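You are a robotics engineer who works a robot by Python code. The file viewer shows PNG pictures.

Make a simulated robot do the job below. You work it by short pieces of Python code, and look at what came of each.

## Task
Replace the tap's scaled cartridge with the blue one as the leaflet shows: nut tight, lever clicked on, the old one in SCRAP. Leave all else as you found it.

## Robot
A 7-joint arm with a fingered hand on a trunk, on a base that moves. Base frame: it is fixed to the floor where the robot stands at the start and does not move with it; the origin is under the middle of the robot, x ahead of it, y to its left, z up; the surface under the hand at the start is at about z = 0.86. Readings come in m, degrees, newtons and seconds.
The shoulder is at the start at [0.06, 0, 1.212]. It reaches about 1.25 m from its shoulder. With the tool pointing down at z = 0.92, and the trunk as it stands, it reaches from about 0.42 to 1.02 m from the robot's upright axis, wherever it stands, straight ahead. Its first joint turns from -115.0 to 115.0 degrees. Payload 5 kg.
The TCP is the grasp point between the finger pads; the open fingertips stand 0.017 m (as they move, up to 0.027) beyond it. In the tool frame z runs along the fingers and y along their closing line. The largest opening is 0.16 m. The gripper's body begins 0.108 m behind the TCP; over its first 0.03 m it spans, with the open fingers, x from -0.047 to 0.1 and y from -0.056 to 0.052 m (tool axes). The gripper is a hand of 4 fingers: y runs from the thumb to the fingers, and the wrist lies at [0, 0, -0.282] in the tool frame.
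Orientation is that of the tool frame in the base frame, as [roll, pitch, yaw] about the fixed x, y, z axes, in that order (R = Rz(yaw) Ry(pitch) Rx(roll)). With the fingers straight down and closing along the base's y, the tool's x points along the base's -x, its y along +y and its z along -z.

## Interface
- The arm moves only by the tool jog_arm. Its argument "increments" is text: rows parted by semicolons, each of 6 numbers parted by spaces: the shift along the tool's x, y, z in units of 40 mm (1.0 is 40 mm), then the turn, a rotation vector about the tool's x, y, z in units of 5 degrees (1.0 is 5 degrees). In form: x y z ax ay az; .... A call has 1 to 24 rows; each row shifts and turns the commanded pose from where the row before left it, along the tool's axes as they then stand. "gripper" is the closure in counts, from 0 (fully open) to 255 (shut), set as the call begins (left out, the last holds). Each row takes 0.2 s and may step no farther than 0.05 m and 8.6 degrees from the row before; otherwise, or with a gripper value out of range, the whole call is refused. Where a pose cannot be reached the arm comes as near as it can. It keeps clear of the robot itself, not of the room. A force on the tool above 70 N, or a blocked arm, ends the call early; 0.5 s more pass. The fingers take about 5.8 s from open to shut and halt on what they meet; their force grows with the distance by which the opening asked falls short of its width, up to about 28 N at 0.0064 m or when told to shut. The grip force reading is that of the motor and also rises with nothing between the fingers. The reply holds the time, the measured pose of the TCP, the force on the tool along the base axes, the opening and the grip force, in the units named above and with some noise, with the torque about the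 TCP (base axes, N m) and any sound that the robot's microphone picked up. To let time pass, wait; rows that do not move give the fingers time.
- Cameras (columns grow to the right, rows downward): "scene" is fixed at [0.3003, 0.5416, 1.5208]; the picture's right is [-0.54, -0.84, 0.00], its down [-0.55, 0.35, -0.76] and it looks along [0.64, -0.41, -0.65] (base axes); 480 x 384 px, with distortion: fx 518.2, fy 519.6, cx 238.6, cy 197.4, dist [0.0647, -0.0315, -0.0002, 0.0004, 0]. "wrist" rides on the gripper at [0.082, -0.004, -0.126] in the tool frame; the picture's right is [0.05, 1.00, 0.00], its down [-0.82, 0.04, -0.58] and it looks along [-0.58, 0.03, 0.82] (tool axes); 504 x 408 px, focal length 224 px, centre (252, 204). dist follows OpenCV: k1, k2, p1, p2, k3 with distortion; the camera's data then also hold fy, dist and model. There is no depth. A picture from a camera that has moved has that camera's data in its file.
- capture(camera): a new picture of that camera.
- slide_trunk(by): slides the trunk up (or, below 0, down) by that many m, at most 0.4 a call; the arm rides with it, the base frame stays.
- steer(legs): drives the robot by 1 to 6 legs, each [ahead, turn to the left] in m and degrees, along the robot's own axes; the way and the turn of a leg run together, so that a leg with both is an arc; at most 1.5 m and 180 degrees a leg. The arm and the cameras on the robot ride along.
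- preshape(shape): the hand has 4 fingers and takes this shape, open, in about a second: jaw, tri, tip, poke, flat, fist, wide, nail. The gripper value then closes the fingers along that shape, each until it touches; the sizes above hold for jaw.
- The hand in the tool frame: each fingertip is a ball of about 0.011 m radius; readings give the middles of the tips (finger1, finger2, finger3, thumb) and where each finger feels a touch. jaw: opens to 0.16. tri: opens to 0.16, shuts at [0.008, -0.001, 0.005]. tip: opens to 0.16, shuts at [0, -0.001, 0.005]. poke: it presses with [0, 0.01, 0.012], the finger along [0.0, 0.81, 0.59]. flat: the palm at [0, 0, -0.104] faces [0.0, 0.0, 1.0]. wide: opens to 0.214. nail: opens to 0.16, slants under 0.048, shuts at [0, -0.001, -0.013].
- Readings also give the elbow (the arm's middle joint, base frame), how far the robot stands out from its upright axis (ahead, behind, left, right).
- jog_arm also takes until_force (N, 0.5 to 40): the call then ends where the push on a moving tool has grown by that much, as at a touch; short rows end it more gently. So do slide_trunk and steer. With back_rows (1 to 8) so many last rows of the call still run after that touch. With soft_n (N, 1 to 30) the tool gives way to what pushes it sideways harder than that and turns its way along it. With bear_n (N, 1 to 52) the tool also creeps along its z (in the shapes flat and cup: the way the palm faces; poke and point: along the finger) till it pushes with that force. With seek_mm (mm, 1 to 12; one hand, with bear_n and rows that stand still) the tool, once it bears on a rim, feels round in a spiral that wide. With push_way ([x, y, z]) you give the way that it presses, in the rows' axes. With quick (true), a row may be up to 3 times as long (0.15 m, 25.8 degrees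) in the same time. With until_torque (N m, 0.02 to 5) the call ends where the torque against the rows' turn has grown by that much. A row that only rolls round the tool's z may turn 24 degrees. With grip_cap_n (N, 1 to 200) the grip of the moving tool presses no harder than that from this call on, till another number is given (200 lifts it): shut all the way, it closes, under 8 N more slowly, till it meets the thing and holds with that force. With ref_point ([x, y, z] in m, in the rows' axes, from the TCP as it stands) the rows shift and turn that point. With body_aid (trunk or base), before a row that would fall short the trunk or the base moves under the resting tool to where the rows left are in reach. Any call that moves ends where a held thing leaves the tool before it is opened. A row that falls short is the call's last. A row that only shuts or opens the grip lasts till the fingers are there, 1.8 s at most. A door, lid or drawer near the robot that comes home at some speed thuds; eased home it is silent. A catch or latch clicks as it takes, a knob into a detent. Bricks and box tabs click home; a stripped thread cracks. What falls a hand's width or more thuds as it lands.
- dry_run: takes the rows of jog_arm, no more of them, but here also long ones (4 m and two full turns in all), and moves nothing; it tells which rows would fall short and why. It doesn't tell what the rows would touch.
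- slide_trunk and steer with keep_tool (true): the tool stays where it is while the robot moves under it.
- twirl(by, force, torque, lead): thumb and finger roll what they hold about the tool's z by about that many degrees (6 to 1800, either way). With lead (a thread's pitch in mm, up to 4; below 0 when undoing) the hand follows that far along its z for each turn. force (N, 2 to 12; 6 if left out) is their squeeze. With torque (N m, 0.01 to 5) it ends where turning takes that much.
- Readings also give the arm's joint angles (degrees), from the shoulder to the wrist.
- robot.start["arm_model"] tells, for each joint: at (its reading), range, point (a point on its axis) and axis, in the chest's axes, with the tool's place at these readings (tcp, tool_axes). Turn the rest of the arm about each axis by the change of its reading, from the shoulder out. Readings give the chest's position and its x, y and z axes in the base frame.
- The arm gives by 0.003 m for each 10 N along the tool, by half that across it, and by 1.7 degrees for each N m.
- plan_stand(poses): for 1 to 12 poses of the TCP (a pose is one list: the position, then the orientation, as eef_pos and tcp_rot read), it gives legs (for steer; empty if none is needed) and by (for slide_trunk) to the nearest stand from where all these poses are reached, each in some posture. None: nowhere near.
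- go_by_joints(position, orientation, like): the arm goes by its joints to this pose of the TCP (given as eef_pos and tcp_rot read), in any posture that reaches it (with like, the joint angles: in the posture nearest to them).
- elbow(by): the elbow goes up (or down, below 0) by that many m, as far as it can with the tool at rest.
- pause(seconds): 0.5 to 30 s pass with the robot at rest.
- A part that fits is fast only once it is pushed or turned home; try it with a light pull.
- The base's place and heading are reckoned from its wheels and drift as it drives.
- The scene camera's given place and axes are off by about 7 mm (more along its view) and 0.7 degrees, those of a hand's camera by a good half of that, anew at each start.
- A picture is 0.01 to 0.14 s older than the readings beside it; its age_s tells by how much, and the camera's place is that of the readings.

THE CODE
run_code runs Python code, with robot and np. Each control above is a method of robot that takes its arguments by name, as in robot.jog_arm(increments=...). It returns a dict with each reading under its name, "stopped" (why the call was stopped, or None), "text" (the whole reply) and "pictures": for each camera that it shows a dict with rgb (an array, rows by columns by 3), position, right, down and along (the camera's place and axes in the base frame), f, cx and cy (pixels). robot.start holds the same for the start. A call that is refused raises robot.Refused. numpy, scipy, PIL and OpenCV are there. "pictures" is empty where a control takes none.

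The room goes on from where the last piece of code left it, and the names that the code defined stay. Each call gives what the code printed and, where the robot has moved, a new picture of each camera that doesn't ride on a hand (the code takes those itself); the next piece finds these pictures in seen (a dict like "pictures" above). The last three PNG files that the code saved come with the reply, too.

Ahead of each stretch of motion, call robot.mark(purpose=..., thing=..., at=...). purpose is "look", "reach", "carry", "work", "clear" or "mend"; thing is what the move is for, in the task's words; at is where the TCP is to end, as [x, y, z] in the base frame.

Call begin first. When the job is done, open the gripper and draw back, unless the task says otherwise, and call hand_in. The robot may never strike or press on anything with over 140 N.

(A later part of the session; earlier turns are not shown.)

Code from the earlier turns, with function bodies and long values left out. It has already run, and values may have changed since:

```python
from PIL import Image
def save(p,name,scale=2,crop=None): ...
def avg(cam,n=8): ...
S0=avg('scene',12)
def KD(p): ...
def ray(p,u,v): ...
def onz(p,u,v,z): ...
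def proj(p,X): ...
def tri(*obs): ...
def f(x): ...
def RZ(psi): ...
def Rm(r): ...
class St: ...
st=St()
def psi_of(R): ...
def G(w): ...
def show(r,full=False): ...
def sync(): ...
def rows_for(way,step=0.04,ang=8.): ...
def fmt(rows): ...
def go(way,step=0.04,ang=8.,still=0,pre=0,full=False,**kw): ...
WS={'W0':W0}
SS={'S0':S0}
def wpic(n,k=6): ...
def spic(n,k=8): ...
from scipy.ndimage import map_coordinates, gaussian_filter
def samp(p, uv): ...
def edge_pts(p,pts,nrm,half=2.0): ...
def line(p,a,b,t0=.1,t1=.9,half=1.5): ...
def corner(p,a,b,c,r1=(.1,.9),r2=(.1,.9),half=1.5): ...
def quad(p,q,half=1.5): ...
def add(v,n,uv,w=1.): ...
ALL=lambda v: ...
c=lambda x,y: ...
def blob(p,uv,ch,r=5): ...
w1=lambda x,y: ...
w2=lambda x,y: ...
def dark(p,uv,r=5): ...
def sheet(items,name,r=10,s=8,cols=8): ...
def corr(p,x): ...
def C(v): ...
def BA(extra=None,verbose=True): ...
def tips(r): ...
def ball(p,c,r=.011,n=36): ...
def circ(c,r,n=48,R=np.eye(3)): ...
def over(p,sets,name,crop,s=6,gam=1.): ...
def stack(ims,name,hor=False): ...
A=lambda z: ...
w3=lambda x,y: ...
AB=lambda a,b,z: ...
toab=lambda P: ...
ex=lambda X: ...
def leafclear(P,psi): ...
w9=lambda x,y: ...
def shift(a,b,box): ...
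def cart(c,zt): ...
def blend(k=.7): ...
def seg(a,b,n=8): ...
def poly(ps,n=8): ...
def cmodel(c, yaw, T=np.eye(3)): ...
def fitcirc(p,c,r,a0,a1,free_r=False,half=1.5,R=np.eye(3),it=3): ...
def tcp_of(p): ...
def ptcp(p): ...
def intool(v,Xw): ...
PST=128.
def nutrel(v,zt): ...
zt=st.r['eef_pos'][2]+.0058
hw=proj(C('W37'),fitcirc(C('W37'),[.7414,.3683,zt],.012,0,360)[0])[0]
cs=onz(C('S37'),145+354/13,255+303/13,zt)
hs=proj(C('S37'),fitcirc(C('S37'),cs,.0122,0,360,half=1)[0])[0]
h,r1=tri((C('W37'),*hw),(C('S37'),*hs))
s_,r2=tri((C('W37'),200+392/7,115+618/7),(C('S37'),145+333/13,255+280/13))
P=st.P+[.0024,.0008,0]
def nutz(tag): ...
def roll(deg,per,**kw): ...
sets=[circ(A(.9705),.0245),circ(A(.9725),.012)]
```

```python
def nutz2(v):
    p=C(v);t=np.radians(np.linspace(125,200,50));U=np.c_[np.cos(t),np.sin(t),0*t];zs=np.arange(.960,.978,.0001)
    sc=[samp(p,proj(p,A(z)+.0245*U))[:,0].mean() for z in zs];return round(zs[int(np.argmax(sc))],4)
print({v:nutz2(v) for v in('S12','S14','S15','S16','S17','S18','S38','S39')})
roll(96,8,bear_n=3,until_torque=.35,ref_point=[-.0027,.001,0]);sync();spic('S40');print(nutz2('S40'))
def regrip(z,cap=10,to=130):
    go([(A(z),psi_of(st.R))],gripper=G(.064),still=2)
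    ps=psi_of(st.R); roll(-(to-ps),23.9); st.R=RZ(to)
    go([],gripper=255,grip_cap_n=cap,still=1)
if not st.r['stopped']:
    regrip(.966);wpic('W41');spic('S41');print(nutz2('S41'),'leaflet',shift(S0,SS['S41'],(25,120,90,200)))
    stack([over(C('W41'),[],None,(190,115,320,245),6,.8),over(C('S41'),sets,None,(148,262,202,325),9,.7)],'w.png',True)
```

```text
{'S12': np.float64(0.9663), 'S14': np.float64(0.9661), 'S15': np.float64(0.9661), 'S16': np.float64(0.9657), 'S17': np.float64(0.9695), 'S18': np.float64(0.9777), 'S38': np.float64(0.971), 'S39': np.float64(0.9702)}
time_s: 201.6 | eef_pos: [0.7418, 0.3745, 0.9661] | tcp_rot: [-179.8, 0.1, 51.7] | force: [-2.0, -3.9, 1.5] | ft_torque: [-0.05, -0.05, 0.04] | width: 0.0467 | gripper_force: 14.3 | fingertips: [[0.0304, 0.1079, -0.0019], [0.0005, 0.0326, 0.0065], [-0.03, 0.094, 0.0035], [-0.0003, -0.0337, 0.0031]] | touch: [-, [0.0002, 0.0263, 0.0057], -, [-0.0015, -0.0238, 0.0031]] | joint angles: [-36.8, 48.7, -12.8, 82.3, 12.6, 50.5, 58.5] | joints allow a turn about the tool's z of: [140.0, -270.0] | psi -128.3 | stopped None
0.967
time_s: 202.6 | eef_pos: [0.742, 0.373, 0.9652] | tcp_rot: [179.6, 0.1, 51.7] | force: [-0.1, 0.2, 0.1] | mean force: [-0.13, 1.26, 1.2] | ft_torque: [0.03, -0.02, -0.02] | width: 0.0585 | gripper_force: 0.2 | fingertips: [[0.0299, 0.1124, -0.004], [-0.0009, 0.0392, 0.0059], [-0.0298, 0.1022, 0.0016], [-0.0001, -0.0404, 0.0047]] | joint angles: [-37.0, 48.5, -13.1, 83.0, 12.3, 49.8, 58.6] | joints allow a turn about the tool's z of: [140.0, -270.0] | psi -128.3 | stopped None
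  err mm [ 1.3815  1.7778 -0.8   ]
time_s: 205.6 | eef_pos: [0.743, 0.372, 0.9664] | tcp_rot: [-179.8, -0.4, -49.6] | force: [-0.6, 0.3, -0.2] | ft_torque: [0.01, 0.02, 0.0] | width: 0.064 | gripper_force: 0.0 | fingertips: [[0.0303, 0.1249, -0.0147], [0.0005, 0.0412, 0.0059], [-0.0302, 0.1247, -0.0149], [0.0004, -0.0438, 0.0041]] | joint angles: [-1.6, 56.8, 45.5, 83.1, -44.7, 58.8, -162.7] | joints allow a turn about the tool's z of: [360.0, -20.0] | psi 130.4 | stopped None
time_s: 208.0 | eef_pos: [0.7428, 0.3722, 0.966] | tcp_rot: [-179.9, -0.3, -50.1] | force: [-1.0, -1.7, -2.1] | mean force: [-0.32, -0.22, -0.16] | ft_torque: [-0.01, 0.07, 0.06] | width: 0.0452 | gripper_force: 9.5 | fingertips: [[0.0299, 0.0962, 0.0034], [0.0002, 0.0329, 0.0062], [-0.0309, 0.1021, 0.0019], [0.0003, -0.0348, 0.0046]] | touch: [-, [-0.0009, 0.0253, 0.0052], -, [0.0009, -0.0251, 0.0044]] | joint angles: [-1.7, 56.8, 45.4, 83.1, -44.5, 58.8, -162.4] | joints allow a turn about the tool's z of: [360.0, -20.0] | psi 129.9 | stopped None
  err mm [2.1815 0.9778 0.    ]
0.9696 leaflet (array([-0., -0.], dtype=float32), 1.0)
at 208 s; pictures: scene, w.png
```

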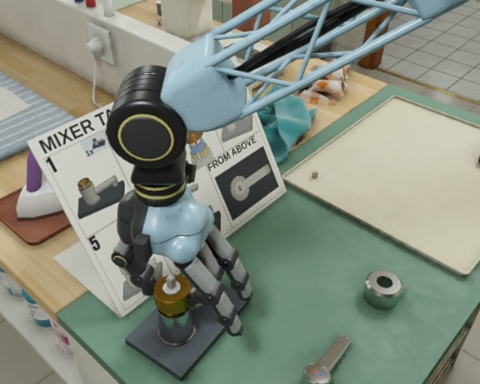

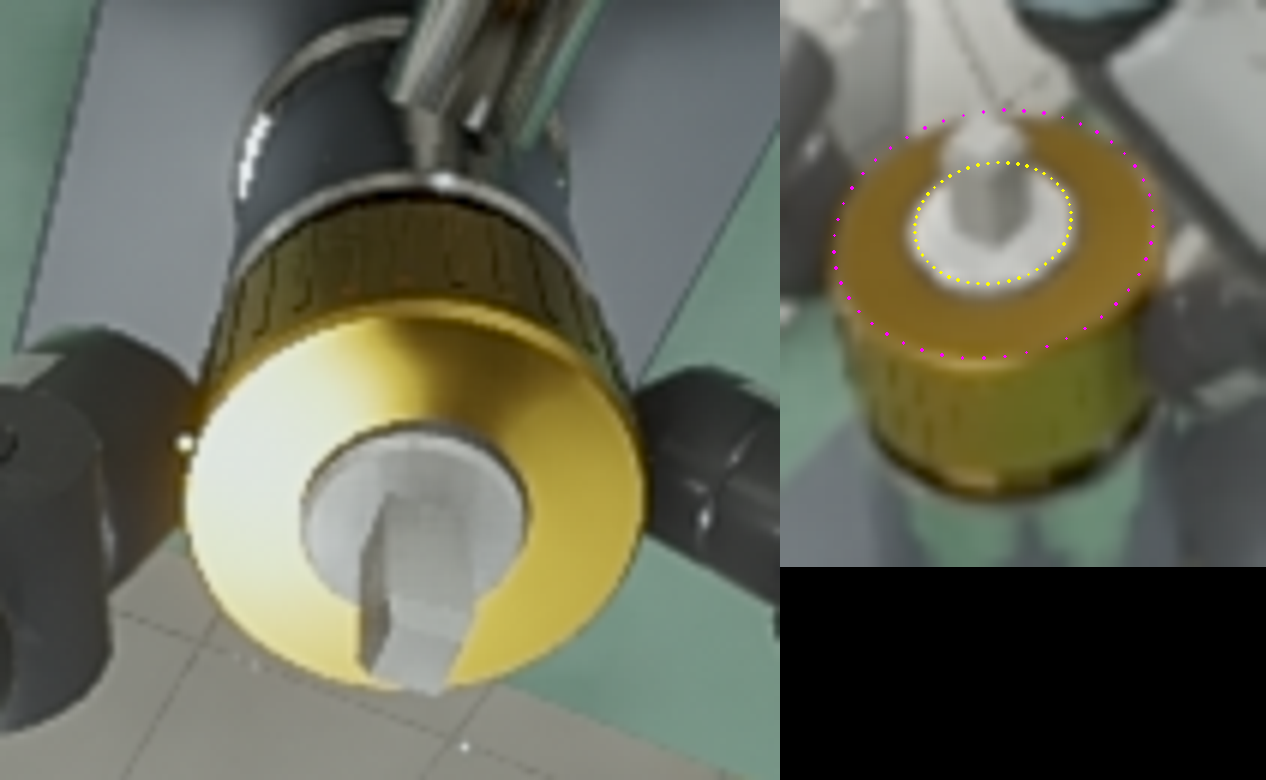

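```python
for i,z in enumerate((.965,.964)):
    r=roll(260,20,bear_n=2,until_torque=.3)
    if r['stopped']: sync();break
    st.P=.5*(st.P+np.array(r['eef_pos']));st.P[2]=r['eef_pos'][2];st.R=RZ(psi_of(Rm(r)))
    regrip(z);spic('S42');print('nut top',nutz2('S42'),'leaflet',shift(S0,SS['S42'],(25,120,90,200)))
wpic('W42')
stack([over(C('W42'),[],None,(190,115,320,245),6,.8),over(C('S42'),sets,None,(148,262,202,325),9,.7)],'w.png',True)
```

```text
time_s: 212.8 | eef_pos: [0.7425, 0.3724, 0.9632] | tcp_rot: [179.7, 0.0, 49.8] | force: [-0.5, 1.6, 3.1] | ft_torque: [0.02, 0.02, 0.05] | width: 0.0454 | gripper_force: 9.9 | fingertips: [[0.03, 0.0944, 0.0048], [-0.0002, 0.0322, 0.0061], [-0.0297, 0.0953, 0.005], [0.0003, -0.0348, 0.0046]] | touch: [-, [-0.0003, 0.0248, 0.0058], -, [0.0006, -0.0249, 0.0046]] | joint angles: [-37.2, 48.7, -13.4, 83.0, 12.9, 49.8, 60.1] | joints allow a turn about the tool's z of: [140.0, -280.0] | psi -130.2 | stopped None
time_s: 214.3 | eef_pos: [0.7405, 0.371, 0.9626] | tcp_rot: [179.8, 0.0, 50.0] | force: [0.6, 0.2, 0.8] | mean force: [0.38, 0.41, 0.1] | ft_torque: [0.04, 0.03, -0.01] | width: 0.0633 | gripper_force: 0.0 | fingertips: [[0.0305, 0.1232, -0.0134], [0.0, 0.0422, 0.0059], [-0.0299, 0.1252, -0.0153], [-0.0004, -0.0442, 0.0037]] | joint angles: [-37.1, 48.5, -13.3, 83.2, 12.8, 49.7, 59.7] | joints allow a turn about the tool's z of: [140.0, -280.0] | psi -130.0 | stopped None
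  err mm [-0.1185 -0.2222 -2.4   ]
time_s: 217.3 | eef_pos: [0.7401, 0.3716, 0.9639] | tcp_rot: [-179.9, -0.4, -49.3] | force: [-1.0, -0.6, -0.3] | ft_torque: [-0.01, -0.01, 0.0] | width: 0.0634 | gripper_force: 0.1 | fingertips: [[0.0291, 0.1254, -0.0149], [0.0, 0.0422, 0.0059], [-0.0299, 0.1222, -0.0133], [-0.0004, -0.0442, 0.0037]] | joint angles: [-1.5, 56.9, 45.6, 83.4, -44.9, 58.7, -162.8] | joints allow a turn about the tool's z of: [360.0, -20.0] | psi 130.7 | stopped None
time_s: 219.0 | eef_pos: [0.7401, 0.3718, 0.9637] | tcp_rot: [-180.0, -0.2, -49.7] | force: [0.6, 0.2, 0.9] | mean force: [0.17, 0.36, 0.17] | ft_torque: [0.05, 0.01, -0.03] | width: 0.0459 | gripper_force: 10.0 | fingertips: [[0.0305, 0.111, -0.0038], [-0.0006, 0.032, 0.0062], [-0.0304, 0.1077, -0.0009], [0.0, -0.0351, 0.0037]] | touch: [-, [0.0011, 0.0245, 0.0064], -, [-0.0007, -0.0265, 0.004]] | joint angles: [-1.5, 56.9, 45.5, 83.5, -44.8, 58.6, -162.4] | joints allow a turn about the tool's z of: [360.0, -20.0] | psi 130.3 | stopped None
  err mm [-0.5185  0.5778 -1.3   ]
nut top 0.9691 leaflet (array([-0.01, -0.  ], dtype=float32), 1.0)
time_s: 223.8 | eef_pos: [0.7409, 0.372, 0.9622] | tcp_rot: [179.8, 0.1, 49.7] | force: [3.6, 2.0, 1.3] | ft_torque: [-0.04, -0.01, 0.02] | width: 0.0454 | gripper_force: 10.2 | fingertips: [[0.0295, 0.0944, 0.0041], [0.0002, 0.0339, 0.0062], [-0.0301, 0.1012, 0.0014], [-0.0001, -0.0354, 0.0046]] | touch: [-, [0.0017, 0.025, 0.0053], -, [-0.0016, -0.0248, 0.0043]] | joint angles: [-37.2, 48.6, -13.4, 83.2, 12.9, 49.7, 60.1] | joints allow a turn about the tool's z of: [140.0, -280.0] | psi -130.3 | stopped None
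time_s: 224.8 | eef_pos: [0.7398, 0.3698, 0.9627] | tcp_rot: [179.8, 0.2, 50.0] | force: [-0.8, -0.2, -0.8] | mean force: [0.52, 0.62, 0.38] | ft_torque: [0.0, -0.01, 0.01] | width: 0.0568 | gripper_force: 0.1 | fingertips: [[0.0305, 0.0998, 0.0009], [0.0, 0.0388, 0.0063], [-0.0297, 0.1044, 0.0002], [0.0005, -0.0419, 0.0038]] | joint angles: [-37.1, 48.6, -13.3, 83.1, 12.7, 49.9, 59.8] | joints allow a turn about the tool's z of: [140.0, -280.0] | psi -130.0 | stopped None
  err mm [-0.8185 -1.4222 -1.3   ]
time_s: 227.9 | eef_pos: [0.7407, 0.3708, 0.9632] | tcp_rot: [-179.9, -0.4, -49.0] | force: [0.3, 0.4, 0.2] | ft_torque: [0.01, 0.01, 0.03] | width: 0.0636 | gripper_force: 0.1 | fingertips: [[0.0298, 0.1235, -0.0148], [-0.0009, 0.0422, 0.0066], [-0.0301, 0.1247, -0.0153], [-0.0002, -0.044, 0.0038]] | joint angles: [-1.4, 57.0, 45.6, 83.4, -45.0, 58.7, -163.1] | joints allow a turn about the tool's z of: [360.0, -20.0] | psi 131.0 | stopped None
time_s: 229.6 | eef_pos: [0.7408, 0.3711, 0.963] | tcp_rot: [-179.8, -0.3, -49.4] | force: [0.7, 0.9, 0.3] | mean force: [0.42, 0.18, -0.01] | ft_torque: [-0.02, -0.05, 0.01] | width: 0.0441 | gripper_force: 10.3 | fingertips: [[0.0296, 0.1096, -0.0041], [-0.0003, 0.0321, 0.0059], [-0.03, 0.1101, -0.0034], [-0.0001, -0.035, 0.0039]] | touch: [-, [-0.0009, 0.0244, 0.0058], -, [0.0007, -0.0255, 0.0043]] | joint angles: [-1.5, 57.0, 45.5, 83.4, -44.9, 58.6, -162.8] | joints allow a turn about the tool's z of: [360.0, -20.0] | psi 130.6 | stopped None
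  err mm [ 0.1815 -0.1222 -1.    ]
nut top 0.9675 leaflet (array([-0.01, -0.  ], dtype=float32), 1.0)
at 230 s; pictures: scene, w.png
```

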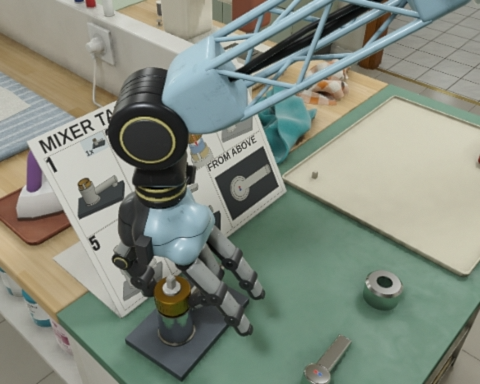

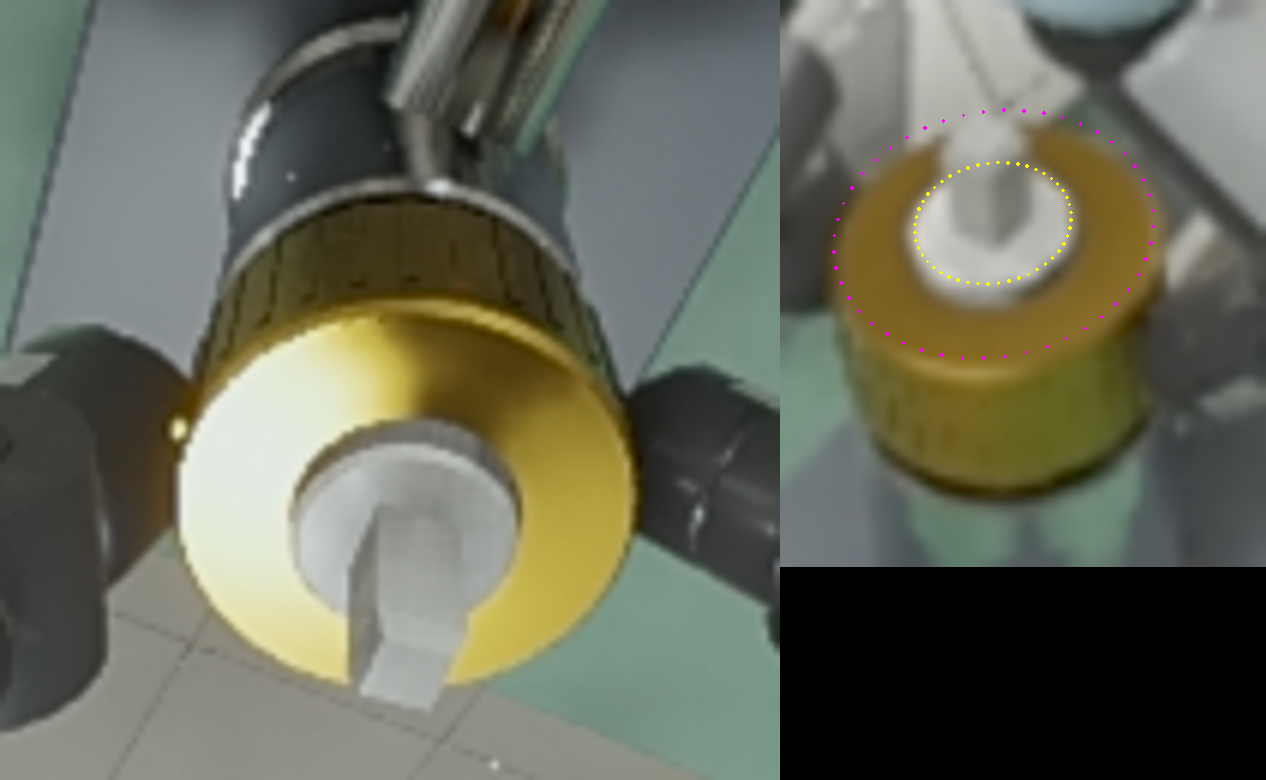

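```python
r=roll(260,16,bear_n=2,until_torque=.25)
if not r['stopped']:
    st.P=.5*(st.P+np.array(r['eef_pos']));st.P[2]=r['eef_pos'][2]-.001;st.R=RZ(psi_of(Rm(r)))
    regrip(.9625,cap=14);spic('S43');print('nut top',nutz2('S43'))
    r=roll(260,11,bear_n=2,until_torque=.25)
sync();wpic('W44');spic('S44');print('nut top',nutz2('S44'),'leaflet',shift(S0,SS['S44'],(25,120,90,200)))
sets=[circ(A(.966),.0245),circ(A(.9725),.012)]
stack([over(C('W44'),[],None,(190,115,320,245),6,.8)]+[over(C(v),sets,None,(148,262,202,325),9,.7) for v in('S44','S12')],'w.png',True)
```

```text
time_s: 234.3 | eef_pos: [0.7398, 0.3721, 0.9626] | tcp_rot: [179.8, -0.2, 50.4] | force: [1.0, 3.4, 2.0] | ft_torque: [0.06, 0.0, 0.03] | width: 0.044 | gripper_force: 10.0 | fingertips: [[0.0302, 0.095, 0.0052], [0.0001, 0.0337, 0.0056], [-0.0299, 0.0945, 0.0035], [-0.0001, -0.035, 0.0039]] | touch: [-, [-0.0005, 0.0252, 0.0066], -, [0.0014, -0.0253, 0.0043]] | joint angles: [-37.0, 48.6, -13.1, 83.3, 12.8, 49.3, 59.4] | joints allow a turn about the tool's z of: [140.0, -280.0] | psi -129.6 | stopped None
time_s: 235.3 | eef_pos: [0.741, 0.3693, 0.9616] | tcp_rot: [179.8, -0.2, 50.3] | force: [0.5, -0.3, 0.7] | mean force: [0.26, 1.24, 0.02] | ft_torque: [-0.04, 0.03, -0.02] | width: 0.0557 | gripper_force: 0.0 | fingertips: [[0.0301, 0.1039, 0.0012], [0.0004, 0.0391, 0.0058], [-0.0293, 0.1019, 0.0008], [-0.0009, -0.0414, 0.0041]] | joint angles: [-37.0, 48.5, -13.1, 83.5, 12.8, 49.2, 59.4] | joints allow a turn about the tool's z of: [140.0, -280.0] | psi -129.7 | stopped None
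  err mm [ 0.3815 -1.9222 -0.9   ]
time_s: 238.4 | eef_pos: [0.7421, 0.3711, 0.9625] | tcp_rot: [-179.8, -0.4, -49.5] | force: [-0.4, -0.2, -0.5] | ft_torque: [-0.01, 0.02, -0.01] | width: 0.0633 | gripper_force: 0.0 | fingertips: [[0.0299, 0.1252, -0.015], [0.0006, 0.0421, 0.0057], [-0.03, 0.1218, -0.0125], [0.0004, -0.0456, 0.0041]] | joint angles: [-1.4, 57.1, 45.7, 83.4, -45.0, 58.6, -162.7] | joints allow a turn about the tool's z of: [360.0, -20.0] | psi 130.5 | stopped None
time_s: 240.1 | eef_pos: [0.742, 0.3709, 0.962] | tcp_rot: [-179.9, -0.2, -49.9] | force: [1.6, 1.2, 0.0] | mean force: [0.37, 0.47, 0.23] | ft_torque: [0.0, 0.02, -0.05] | width: 0.0453 | gripper_force: 14.1 | fingertips: [[0.0304, 0.1095, -0.0046], [0.0004, 0.0324, 0.0063], [-0.0307, 0.108, -0.0023], [0.0002, -0.0361, 0.0037]] | touch: [-, [0.0007, 0.0239, 0.0052], -, [-0.0007, -0.0262, 0.004]] | joint angles: [-1.4, 57.1, 45.5, 83.4, -44.9, 58.5, -162.3] | joints allow a turn about the tool's z of: [360.0, -20.0] | psi 130.1 | stopped None
  err mm [ 1.3815 -0.3222 -0.5   ]
nut top 0.9668
time_s: 242.8 | eef_pos: [0.7401, 0.3705, 0.9593] | tcp_rot: [-179.8, 0.1, -153.0] | force: [-1.8, -1.0, 0.7] | ft_torque: [0.06, 0.02, -0.14] | width: 0.0452 | gripper_force: 13.6 | fingertips: [[0.0297, 0.0958, 0.0047], [0.0003, 0.0335, 0.0059], [-0.03, 0.0951, 0.0037], [0.0003, -0.0345, 0.0043]] | touch: [-, [-0.001, 0.025, 0.0066], -, [0.0011, -0.0241, 0.0039]] | joint angles: [-13.8, 50.3, 23.6, 83.4, -23.5, 51.1, -72.5] | joints allow a turn about the tool's z of: [300.0, -120.0] | stopped in row 11: the torque grew by the amount asked; the commanded pose is now the measured one | psi 27.0 | stopped stopped in row 11: the torque grew by the amount asked; the commanded pose is now the measured one
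nut top 0.977 leaflet (array([-0., -0.], dtype=float32), 1.0)
at 243 s; pictures: scene, w.png
```

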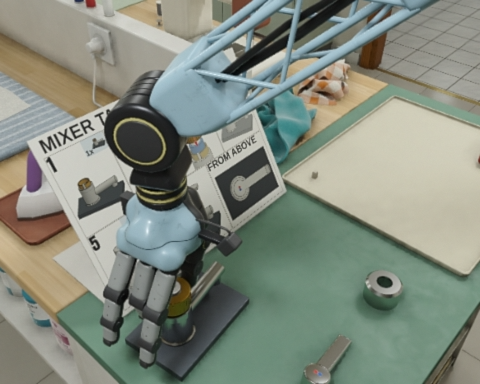

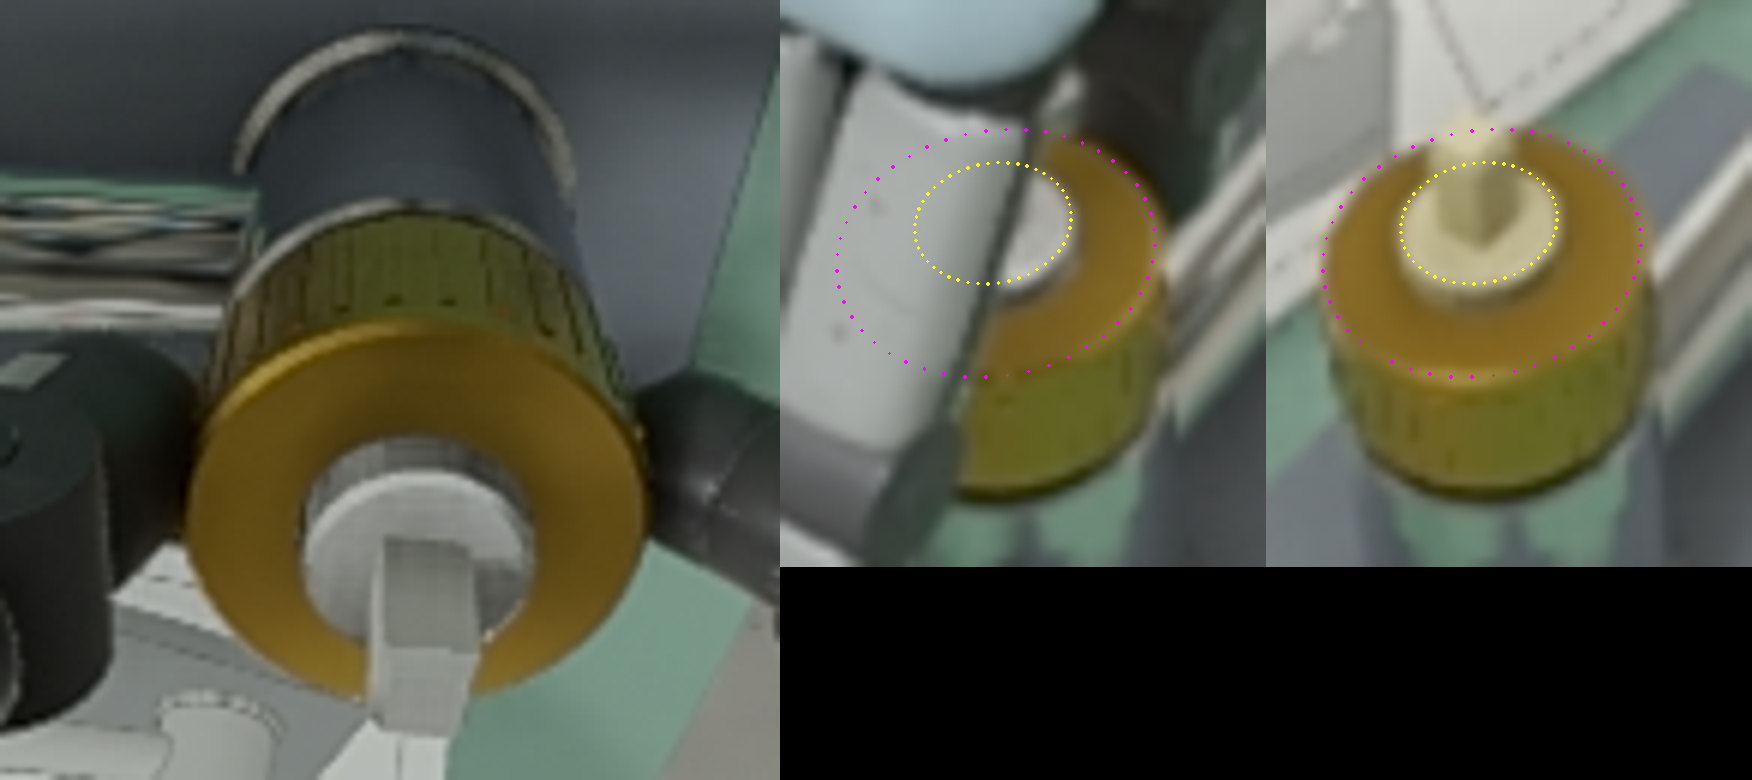

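```python
r=robot.jog_arm(increments=fmt([[0]*6]*2+[[0,0,0,0,0,.3]]*6+[[0]*6]*2),gripper=255,grip_cap_n=200,until_torque=.85);show(r);sync()
wpic('W45');spic('S45');print('plate',shift(SS['S44'],SS['S45'],(175,300,250,380)))
stack([over(C(v),[],None,(190,115,320,245),6,.8) for v in('W44','W45')],'w.png',True)
```

```text
time_s: 245.6 | eef_pos: [0.7387, 0.3706, 0.9592] | tcp_rot: [-179.6, 0.1, -161.1] | force: [-5.0, -1.9, 0.9] | mean force: [-6.02, -1.54, 0.18] | ft_torque: [0.06, 0.07, 0.46] | width: 0.0442 | gripper_force: 28.5 | fingertips: [[0.0301, 0.0948, 0.0049], [0.0004, 0.0323, 0.0071], [-0.03, 0.0951, 0.0037], [0.0003, -0.0345, 0.0043]] | touch: [-, [-0.0009, 0.0248, 0.0066], -, [-0.0019, -0.0257, 0.004]] | joint angles: [-15.0, 49.9, 21.6, 83.6, -21.7, 50.7, -65.4] | joints allow a turn about the tool's z of: [290.0, -130.0] | psi 18.9 | stopped None
plate (array([-0.06,  0.11], dtype=float32), 0.989)
at 246 s; pictures: scene, w.png
```

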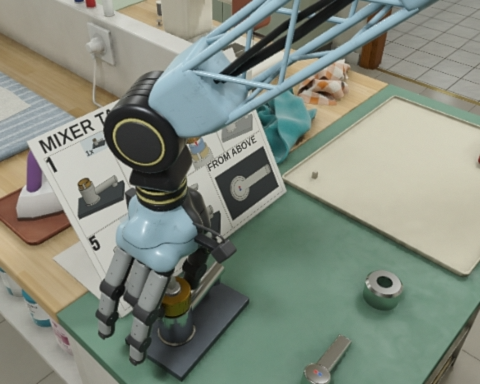

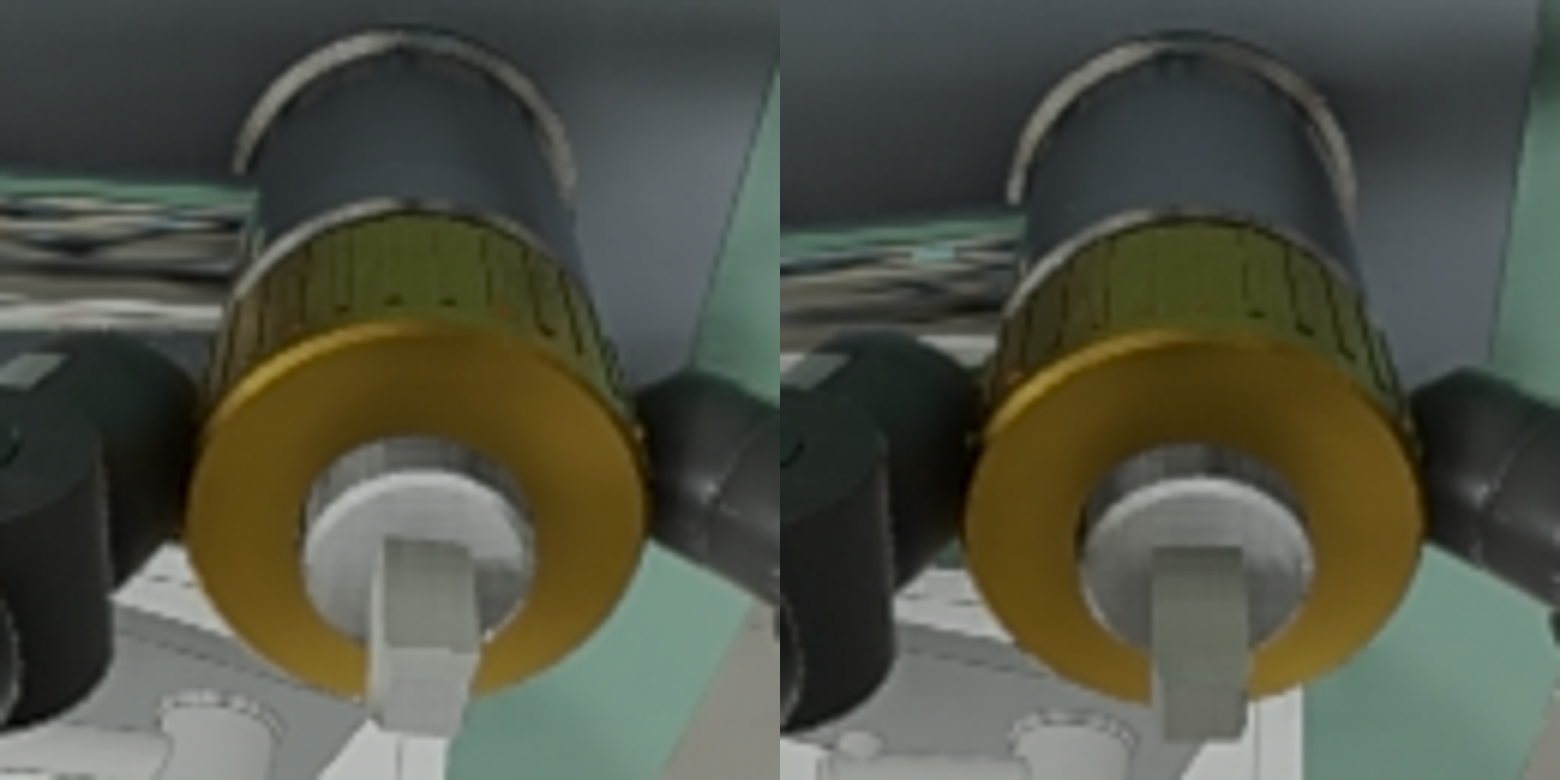

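```python
def knurl(v):
    p=C(v);ps=psi_of(Rm(WS[v]['r']));c=fitcirc(p,A(.9722),.012,ps+100,ps+260,half=2.5)[0]
    t=np.arange(ps+180-50,ps+180+50,.25);zs=np.arange(.946,.962,.0005)
    P=np.array([[[c[0]+.025*np.cos(np.radians(a)),c[1]+.025*np.sin(np.radians(a)),z] for a in t] for z in zs])
    I=samp(p,proj(p,P.reshape(-1,3)).reshape(len(zs),len(t),2));g=I.mean((0,2));g=np.clip(gaussian_filter(g,12)-g,0,None)
    return t,g,I,c
ims=[]
for v in('W14','W15','W16','W44','W45'):
    t,g,I,c=knurl(v);Ns=np.arange(18,40);amp=[abs((g*np.exp(1j*n*np.radians(t))).sum()) for n in Ns];N=Ns[int(np.argmax(amp))]
    from scipy.signal import find_peaks
    print(v,c,N,[round(np.degrees(np.angle((g*np.exp(1j*n*np.radians(t))).sum()))/n%(360/n),1) for n in(24,28,30)],np.round(t[find_peaks(g,height=1.2,distance=12)[0]],1))
    ims.append(Image.fromarray(np.clip(I*2.5,0,255).astype(np.uint8)).resize((1200,100)))
stack(ims,'w.png')
```

```text
W14 [0.7409 0.3711 0.9722] 31 [np.float64(8.4), np.float64(12.7), np.float64(5.8)] [102.1 114.6 126.8 139.3 162.3 172.3 184.6]
W15 [0.7404 0.3702 0.9722] 31 [np.float64(9.3), np.float64(12.4), np.float64(5.9)] [102.2 114.4 127.  139.2 159.7 172.4 185. ]
W16 [0.74   0.3711 0.9722] 31 [np.float64(12.2), np.float64(5.6), np.float64(0.2)] [120.5 133.  145.2 157.5 178.2 190.8 203. ]
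W44 [0.7414 0.3708 0.9722] 31 [np.float64(2.4), np.float64(2.7), np.float64(0.7)] [157.2 169.5 181.2 193.5 204.8 215.5 226.5 230.8 238.5 244.8 251. ]
W45 [0.7402 0.3706 0.9722] 31 [np.float64(0.3), np.float64(11.5), np.float64(9.5)] [153.9 165.9 178.2 190.4 212.6 224.2 236.6]
at 246 s; pictures: w.png
```

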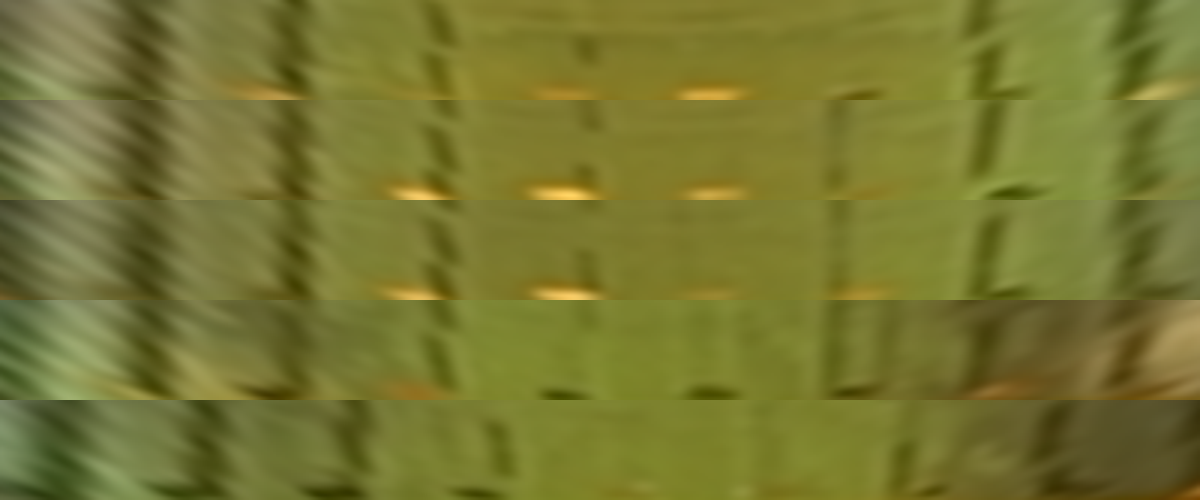

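```python
r=robot.jog_arm(increments=fmt([[.008,0,0,0,0,.24]]*5+[[0]*6]*2),until_torque=.5);show(r);sync()
wpic('W46');spic('S46');print('plate',shift(SS['S44'],SS['S46'],(175,300,250,380)))
for v in('W45','W46'):
    t,g,I,c=knurl(v);print(v,c,np.round(t[find_peaks(g,height=1.2,distance=12)[0]],1))
stack([over(C(v),[],None,(190,115,320,245),6,.8) for v in('W45','W46')],'w.png',True)
```

```text
time_s: 247.1 | eef_pos: [0.7365, 0.3693, 0.9603] | tcp_rot: [-180.0, -0.2, -166.7] | force: [-8.4, -0.4, 0.4] | mean force: [-7.71, -0.8, 0.85] | ft_torque: [0.04, 0.07, 0.6] | width: 0.0441 | gripper_force: 27.8 | fingertips: [[0.0301, 0.0948, 0.0049], [0.0004, 0.0323, 0.0071], [-0.03, 0.0951, 0.0037], [0.0003, -0.0336, 0.0028]] | touch: [-, [-0.0016, 0.0247, 0.0057], -, [-0.0004, -0.0236, 0.0029]] | joint angles: [-15.6, 49.6, 20.6, 83.7, -20.2, 50.5, -60.8] | joints allow a turn about the tool's z of: [280.0, -130.0] | psi 13.3 | stopped None
plate (array([-0.02,  0.07], dtype=float32), 0.98)
W45 [0.7402 0.3706 0.9722] [153.9 165.9 178.2 190.4 212.6 224.2 236.6]
W46 [0.7406 0.3713 0.9722] [152.6 165.  177.3 189.6 200.8 211.8 223.6 236.3]
at 247 s; pictures: scene, w.png
```

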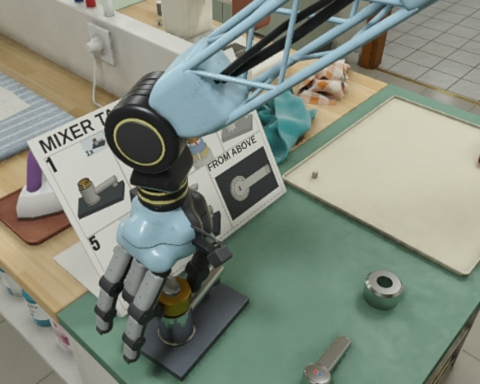

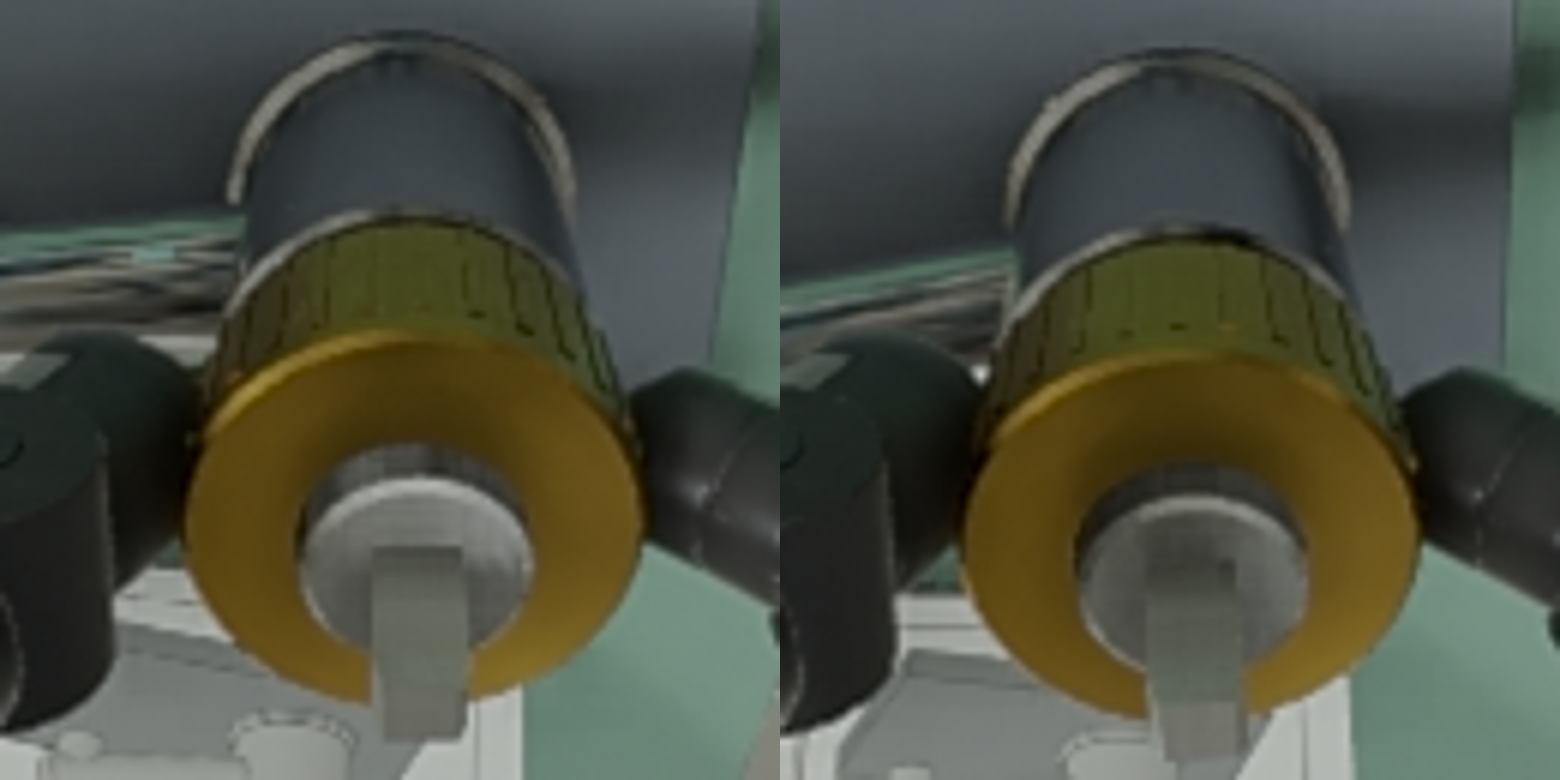

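```python
k1=fitcirc(C('W13'),[.637,.052,.894],.0125,0,360,True,half=3);k2=fitcirc(C('S46'),[.636,.052,.894],.0125,0,360,True);print(k1,k2,'cover moved?',shift(SS['S14'],SS['S46'],(355,262,412,315)))
hw=proj(C('W13'),k1[0])[0];hs=proj(C('S46'),k2[0])[0];h,_=tri((C('W13'),*hw),(C('S46'),*hs));print(h,_)
CC=np.r_[h[:2],0];PSC=-30.
P=st.P.copy()
robot.mark(purpose='clear',thing='nut',at=A(1.02).tolist())
go([],gripper=G(.08),still=1)
robot.mark(purpose='reach',thing='cover',at=(CC+[0,0,.883]).tolist())
blend(.8)
assert np.linalg.norm(CC[:2]-[.637,.052])<.006
go([(A(1.02),10,.03),([.733,.335,1.03],5),([.685,.19,1.0],-15),(CC+[.004,.012,.945],PSC),(CC+[0,0,.92],PSC),(CC+[0,0,.893],PSC,.014)],still=2)
wpic('W47');spic('S47');print('nut top',nutz2('S47'),nutz2('S12'))
k=fitcirc(C('W47'),h,.0125,0,360,True,half=3);print(k,intool('W47',k[0]))
stack([over(C('W47'),[circ(k[0],k[1]),circ(k[0],.0245),circ([*k[0][:2],.86],.028)],None,(190,120,330,245),5,.8)]+[over(C(v),sets,None,(148,262,202,325),9,.7) for v in('S47','S12')],'w.png',True)
```

```text
(array([0.6341, 0.0527, 0.894 ]), np.float64(0.012379804239216056)) (array([0.6331, 0.0534, 0.894 ]), np.float64(0.012226563455089965)) cover moved? (array([ 0.02, -0.01], dtype=float32), 1.0)
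[0.6338 0.0527 0.8936] [array([-0.1174, -0.7541]), array([-0.1052, -0.2825])]
time_s: 249.6 | eef_pos: [0.7361, 0.3697, 0.9601] | tcp_rot: [179.9, -0.2, -166.0] | force: [0.0, 0.1, 0.1] | mean force: [-0.49, -0.09, 0.48] | ft_torque: [-0.01, 0.01, 0.01] | width: 0.0774 | gripper_force: 0.0 | fingertips: [[0.0296, 0.125, -0.0153], [-0.0001, 0.0507, 0.0059], [-0.0301, 0.1238, -0.015], [0.0, -0.0521, 0.004]] | joint angles: [-15.5, 49.6, 20.8, 83.8, -20.3, 50.5, -61.4] | joints allow a turn about the tool's z of: [280.0, -130.0] | psi 14.0 | stopped None
  err mm [-0.4  0.4 -0.2]
time_s: 253.0 | eef_pos: [0.6276, 0.0571, 0.8942] | tcp_rot: [179.9, 0.4, 148.5] | force: [1.2, -0.5, -0.1] | mean force: [0.38, -0.11, -0.18] | ft_torque: [0.01, -0.02, 0.0] | width: 0.0783 | gripper_force: 0.0 | fingertips: [[0.0294, 0.1224, -0.0122], [-0.0001, 0.0507, 0.0059], [-0.0301, 0.1238, -0.015], [0.0, -0.0521, 0.004]] | joint angles: [0.8, 38.3, 8.0, 117.9, -12.4, 24.2, -41.7] | joints allow a turn about the tool's z of: [280.0, -180.0] | psi -31.5 | stopped None
  err mm [-6.205   4.3565  1.2   ]
nut top 0.9668 0.9663
(array([0.634 , 0.0523, 0.8936]), np.float64(0.012325453712312164)) [-0.0082 -0.0005 -0.0003]
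at 253 s; pictures: scene, w.png
```

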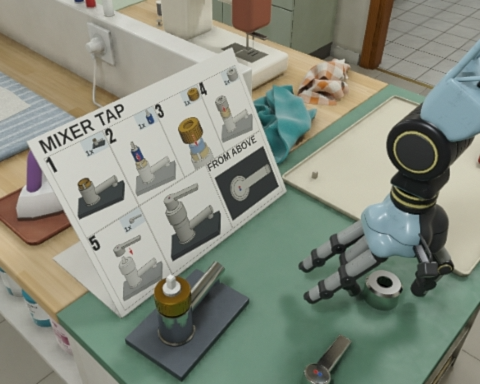

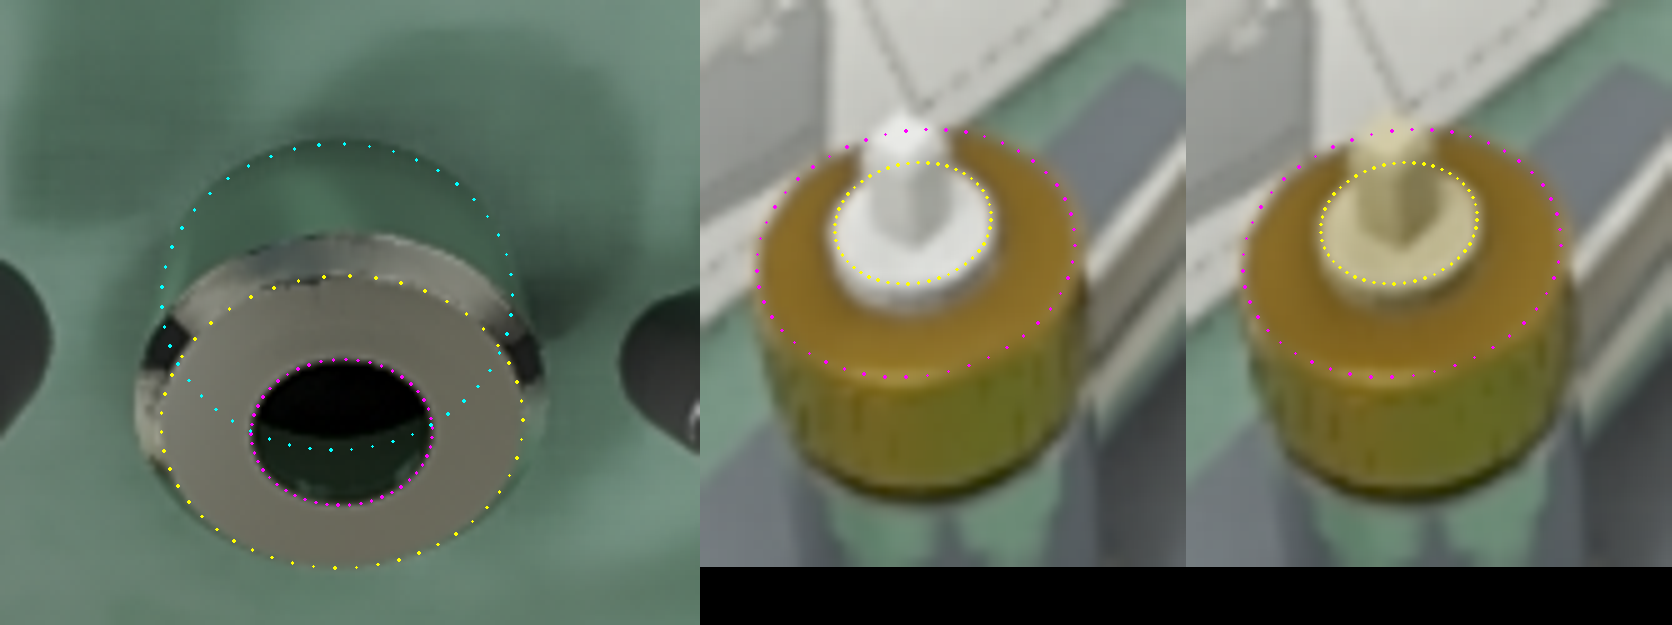

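```python
def nutshift(a,b):
    p=C(a);pts=np.vstack([circ(A(.966),r,120) for r in np.arange(.021,.0275,.0005)]);ang=np.degrees(np.arctan2(*(pts-A(0))[:,1::-1].T))%360
    uv=proj(p,pts[((ang>110)&(ang<210))|(ang>290)|(ang<30)]);dz=(proj(p,A(.967))-proj(p,A(.966)))[0]
    Ia=samp(p,uv)
    def cost(d):
        Ib=samp(SS[b],uv+d*dz);g=(Ia*Ib).sum(0)/(Ib*Ib).sum(0);return ((Ia-Ib*g)**2).mean()
    ds=np.arange(-2,6,.02);c_=[cost(d) for d in ds];return round(ds[np.argmin(c_)],2),round(min(c_),1)
print({v:nutshift('S12',v) for v in('S47','S43','S42','S41','S38')})
```

```text
{'S47': (np.float64(0.46), np.float64(112.7)), 'S43': (np.float64(0.66), np.float64(187.4)), 'S42': (np.float64(1.7), np.float64(257.6)), 'S41': (np.float64(3.76), np.float64(363.4)), 'S38': (np.float64(4.8), np.float64(575.5))}
at 253 s; pictures: none, as the robot has not moved
```

```python
SS['S47']=avg('scene',30);SS['S47']['r']=st.r
a=SS['S12']['rgb'][262:350,140:210];b=SS['S47']['rgb'][262:350,140:210];g=np.median(a/b,axis=(0,1));print(g)
d=np.clip(128+6*(b*g-a),0,255)
stack([Image.fromarray(x.astype(np.uint8)).resize((560,704),Image.NEAREST) for x in(a,b,d)],'w.png',True)
p=C('S12');dz=(proj(p,A(.967))-proj(p,A(.966)))[0];print(dz)
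def part(z0,z1,a0,a1,r=.025):
    P=np.array([A(z)+r*np.array([np.cos(np.radians(t)),np.sin(np.radians(t)),0]) for z in np.arange(z0,z1,.0005) for t in np.arange(a0,a1,2)]);uv=proj(p,P)
    ds=np.arange(-1.5,1.5,.02);c_=[((samp(p,uv-d*dz/2)-samp(SS['S47'],uv+d*dz/2)*g)**2).mean() for d in ds];return round(ds[np.argmin(c_)],2),round(min(c_),1)
print('near rim',part(.960,.972,110,210),'bottom',part(.938,.946,110,210),'far rim R',part(.960,.972,270,305),'far rim L',part(.96,.972,20,50),'ring',part(.868,.878,110,210,.028))
```

```text
code56:3: RuntimeWarning: divide by zero encountered in divide
  a=SS['S12']['rgb'][262:350,140:210];b=SS['S47']['rgb'][262:350,140:210];g=np.median(a/b,axis=(0,1));print(g)
code56:3: RuntimeWarning: invalid value encountered in divide
  a=SS['S12']['rgb'][262:350,140:210];b=SS['S47']['rgb'][262:350,140:210];g=np.median(a/b,axis=(0,1));print(g)
[0.9991 0.9991    nan]
code56:5: RuntimeWarning: invalid value encountered in cast
  stack([Image.fromarray(x.astype(np.uint8)).resize((560,704),Image.NEAREST) for x in(a,b,d)],'w.png',True)
[-0.0548 -0.4689]
near rim (np.float64(-1.5), np.float64(nan)) bottom (np.float64(-1.5), np.float64(nan)) far rim R (np.float64(-1.5), np.float64(nan)) far rim L (np.float64(-1.5), np.float64(nan)) ring (np.float64(-1.5), np.float64(nan))
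at 253 s; pictures: w.png
```

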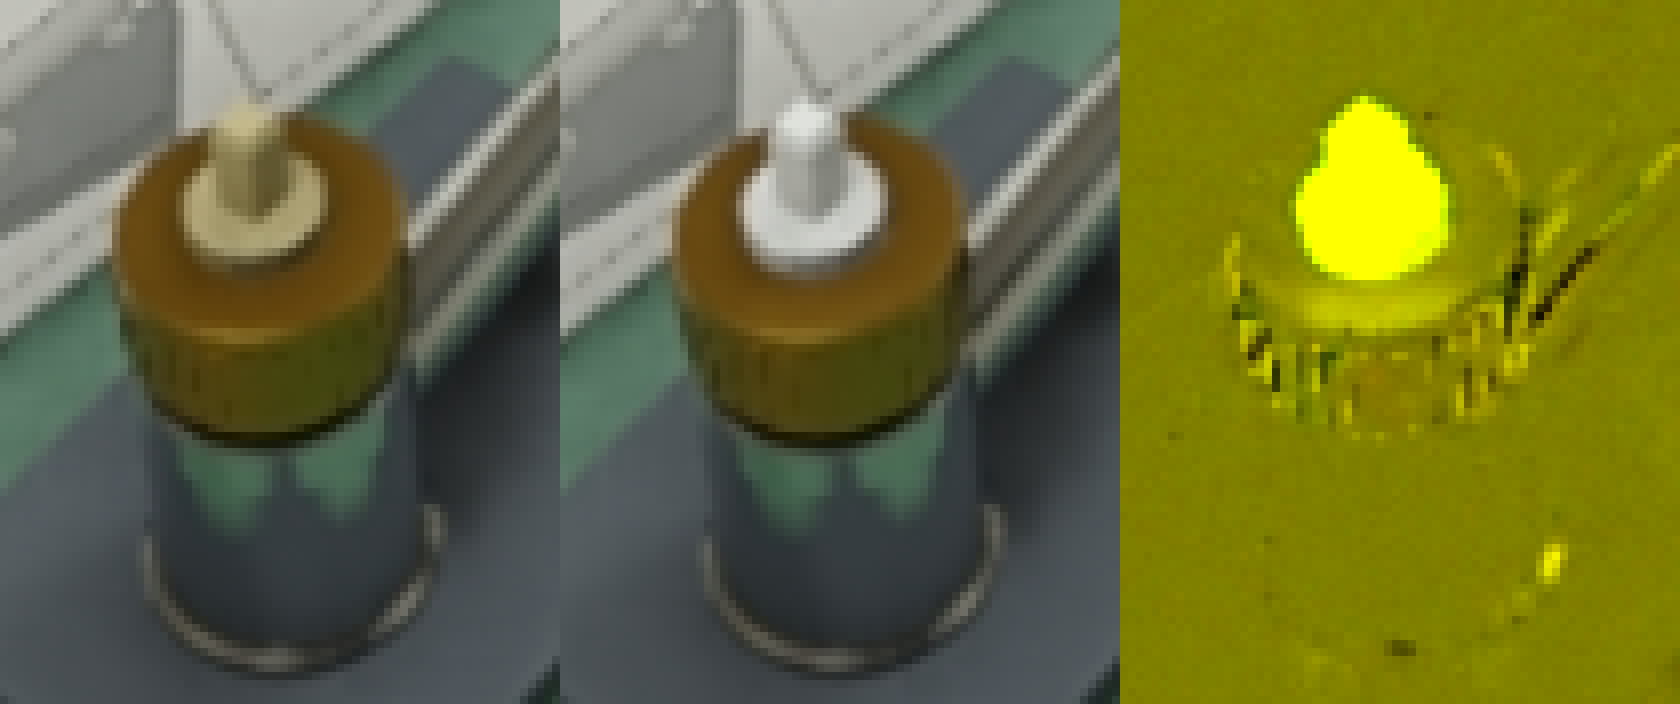

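```python
g=1;print('bottom',part(.938,.946,110,210),'far rim R',part(.960,.972,270,305),'far rim L',part(.96,.972,20,50))
blend(.9)
go([([.6341,.0525,.883],PSC,.007)])
go([],gripper=255,grip_cap_n=14,still=2)
wpic('W48');k=fitcirc(C('W48'),[.634,.0525,.8936],.0123,0,360,half=3);CH=intool('W48',k[0]);print(CH)
robot.mark(purpose='carry',thing='cover',at=A(.962).tolist())
blend(.4);P=st.P.copy();off=-RZ(PSC)@np.array([CH[0],CH[1],0])
go([(P+[0,0,.03],PSC,.015),([.65,.10,.97],PSC),([.69,.22,1.025],PSC),([.732,.345,1.038],PSC),(A(1.03)+off,PSC),(A(.999)+off,PSC,.016)],still=2)
wpic('W49');spic('S49')
zt=st.r['eef_pos'][2]-CH[2]
sets=[circ(A(zt),.0245),circ(A(zt),.0123),circ(A(zt-.0336),.028),circ(A(.937),.025)]
stack([over(C('W49'),sets,None,(200,115,315,245),7,.8),over(C('S49'),sets,None,(140,245,205,325),11,.7)],'w.png',True)
```

```text
bottom (np.float64(-0.04), np.float64(8.0)) far rim R (np.float64(-0.08), np.float64(5.1)) far rim L (np.float64(-0.02), np.float64(0.4))
time_s: 253.8 | eef_pos: [0.6338, 0.0528, 0.8826] | tcp_rot: [-179.9, 0.3, 149.8] | force: [0.1, -0.1, 0.6] | ft_torque: [0.01, 0.02, -0.01] | width: 0.0783 | gripper_force: 0.0 | fingertips: [[0.0294, 0.1224, -0.0122], [-0.0001, 0.0507, 0.0059], [-0.0301, 0.1238, -0.015], [0.0, -0.0521, 0.004]] | joint angles: [1.3, 40.0, 8.1, 116.9, -13.2, 23.8, -42.9] | joints allow a turn about the tool's z of: [280.0, -170.0] | psi -30.2 | stopped None
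  err mm [-0.3  0.3 -0.4]
time_s: 255.9 | eef_pos: [0.6337, 0.0528, 0.8826] | tcp_rot: [-179.9, 0.3, 149.8] | force: [0.5, 0.1, -0.5] | mean force: [-0.26, -0.04, -0.03] | ft_torque: [0.02, 0.02, -0.01] | width: 0.0522 | gripper_force: 14.4 | fingertips: [[0.03, 0.1031, 0.0019], [-0.0001, 0.036, 0.0063], [-0.0295, 0.1069, -0.0019], [-0.0006, -0.0391, 0.0043]] | touch: [-, [-0.0003, 0.0301, 0.006], -, [-0.0004, -0.0289, 0.004]] | joint angles: [1.3, 39.9, 8.0, 116.9, -13.2, 23.7, -42.9] | joints allow a turn about the tool's z of: [280.0, -170.0] | psi -30.2 | stopped None
  err mm [-0.4  0.3 -0.4]
[-0.0003 -0.0011 -0.0135]
time_s: 259.5 | eef_pos: [0.7427, 0.3709, 1.0001] | tcp_rot: [-180.0, -0.1, 149.9] | force: [-0.6, -0.5, 0.7] | mean force: [-0.01, -0.13, -1.1] | ft_torque: [-0.01, 0.01, -0.01] | width: 0.0522 | gripper_force: 14.0 | fingertips: [[0.0296, 0.1077, -0.001], [-0.0001, 0.036, 0.0063], [-0.0293, 0.0939, 0.0036], [-0.0006, -0.0391, 0.0043]] | touch: [-, [-0.0011, 0.0289, 0.0061], -, [-0.0002, -0.0292, 0.0042]] | joint angles: [-20.7, 46.2, 12.2, 82.2, -10.8, 52.8, -24.0] | joints allow a turn about the tool's z of: [240.0, -170.0] | psi -30.1 | stopped None
  err mm [ 1.7809 -1.4354  1.1   ]
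at 260 s; pictures: scene, w.png
```

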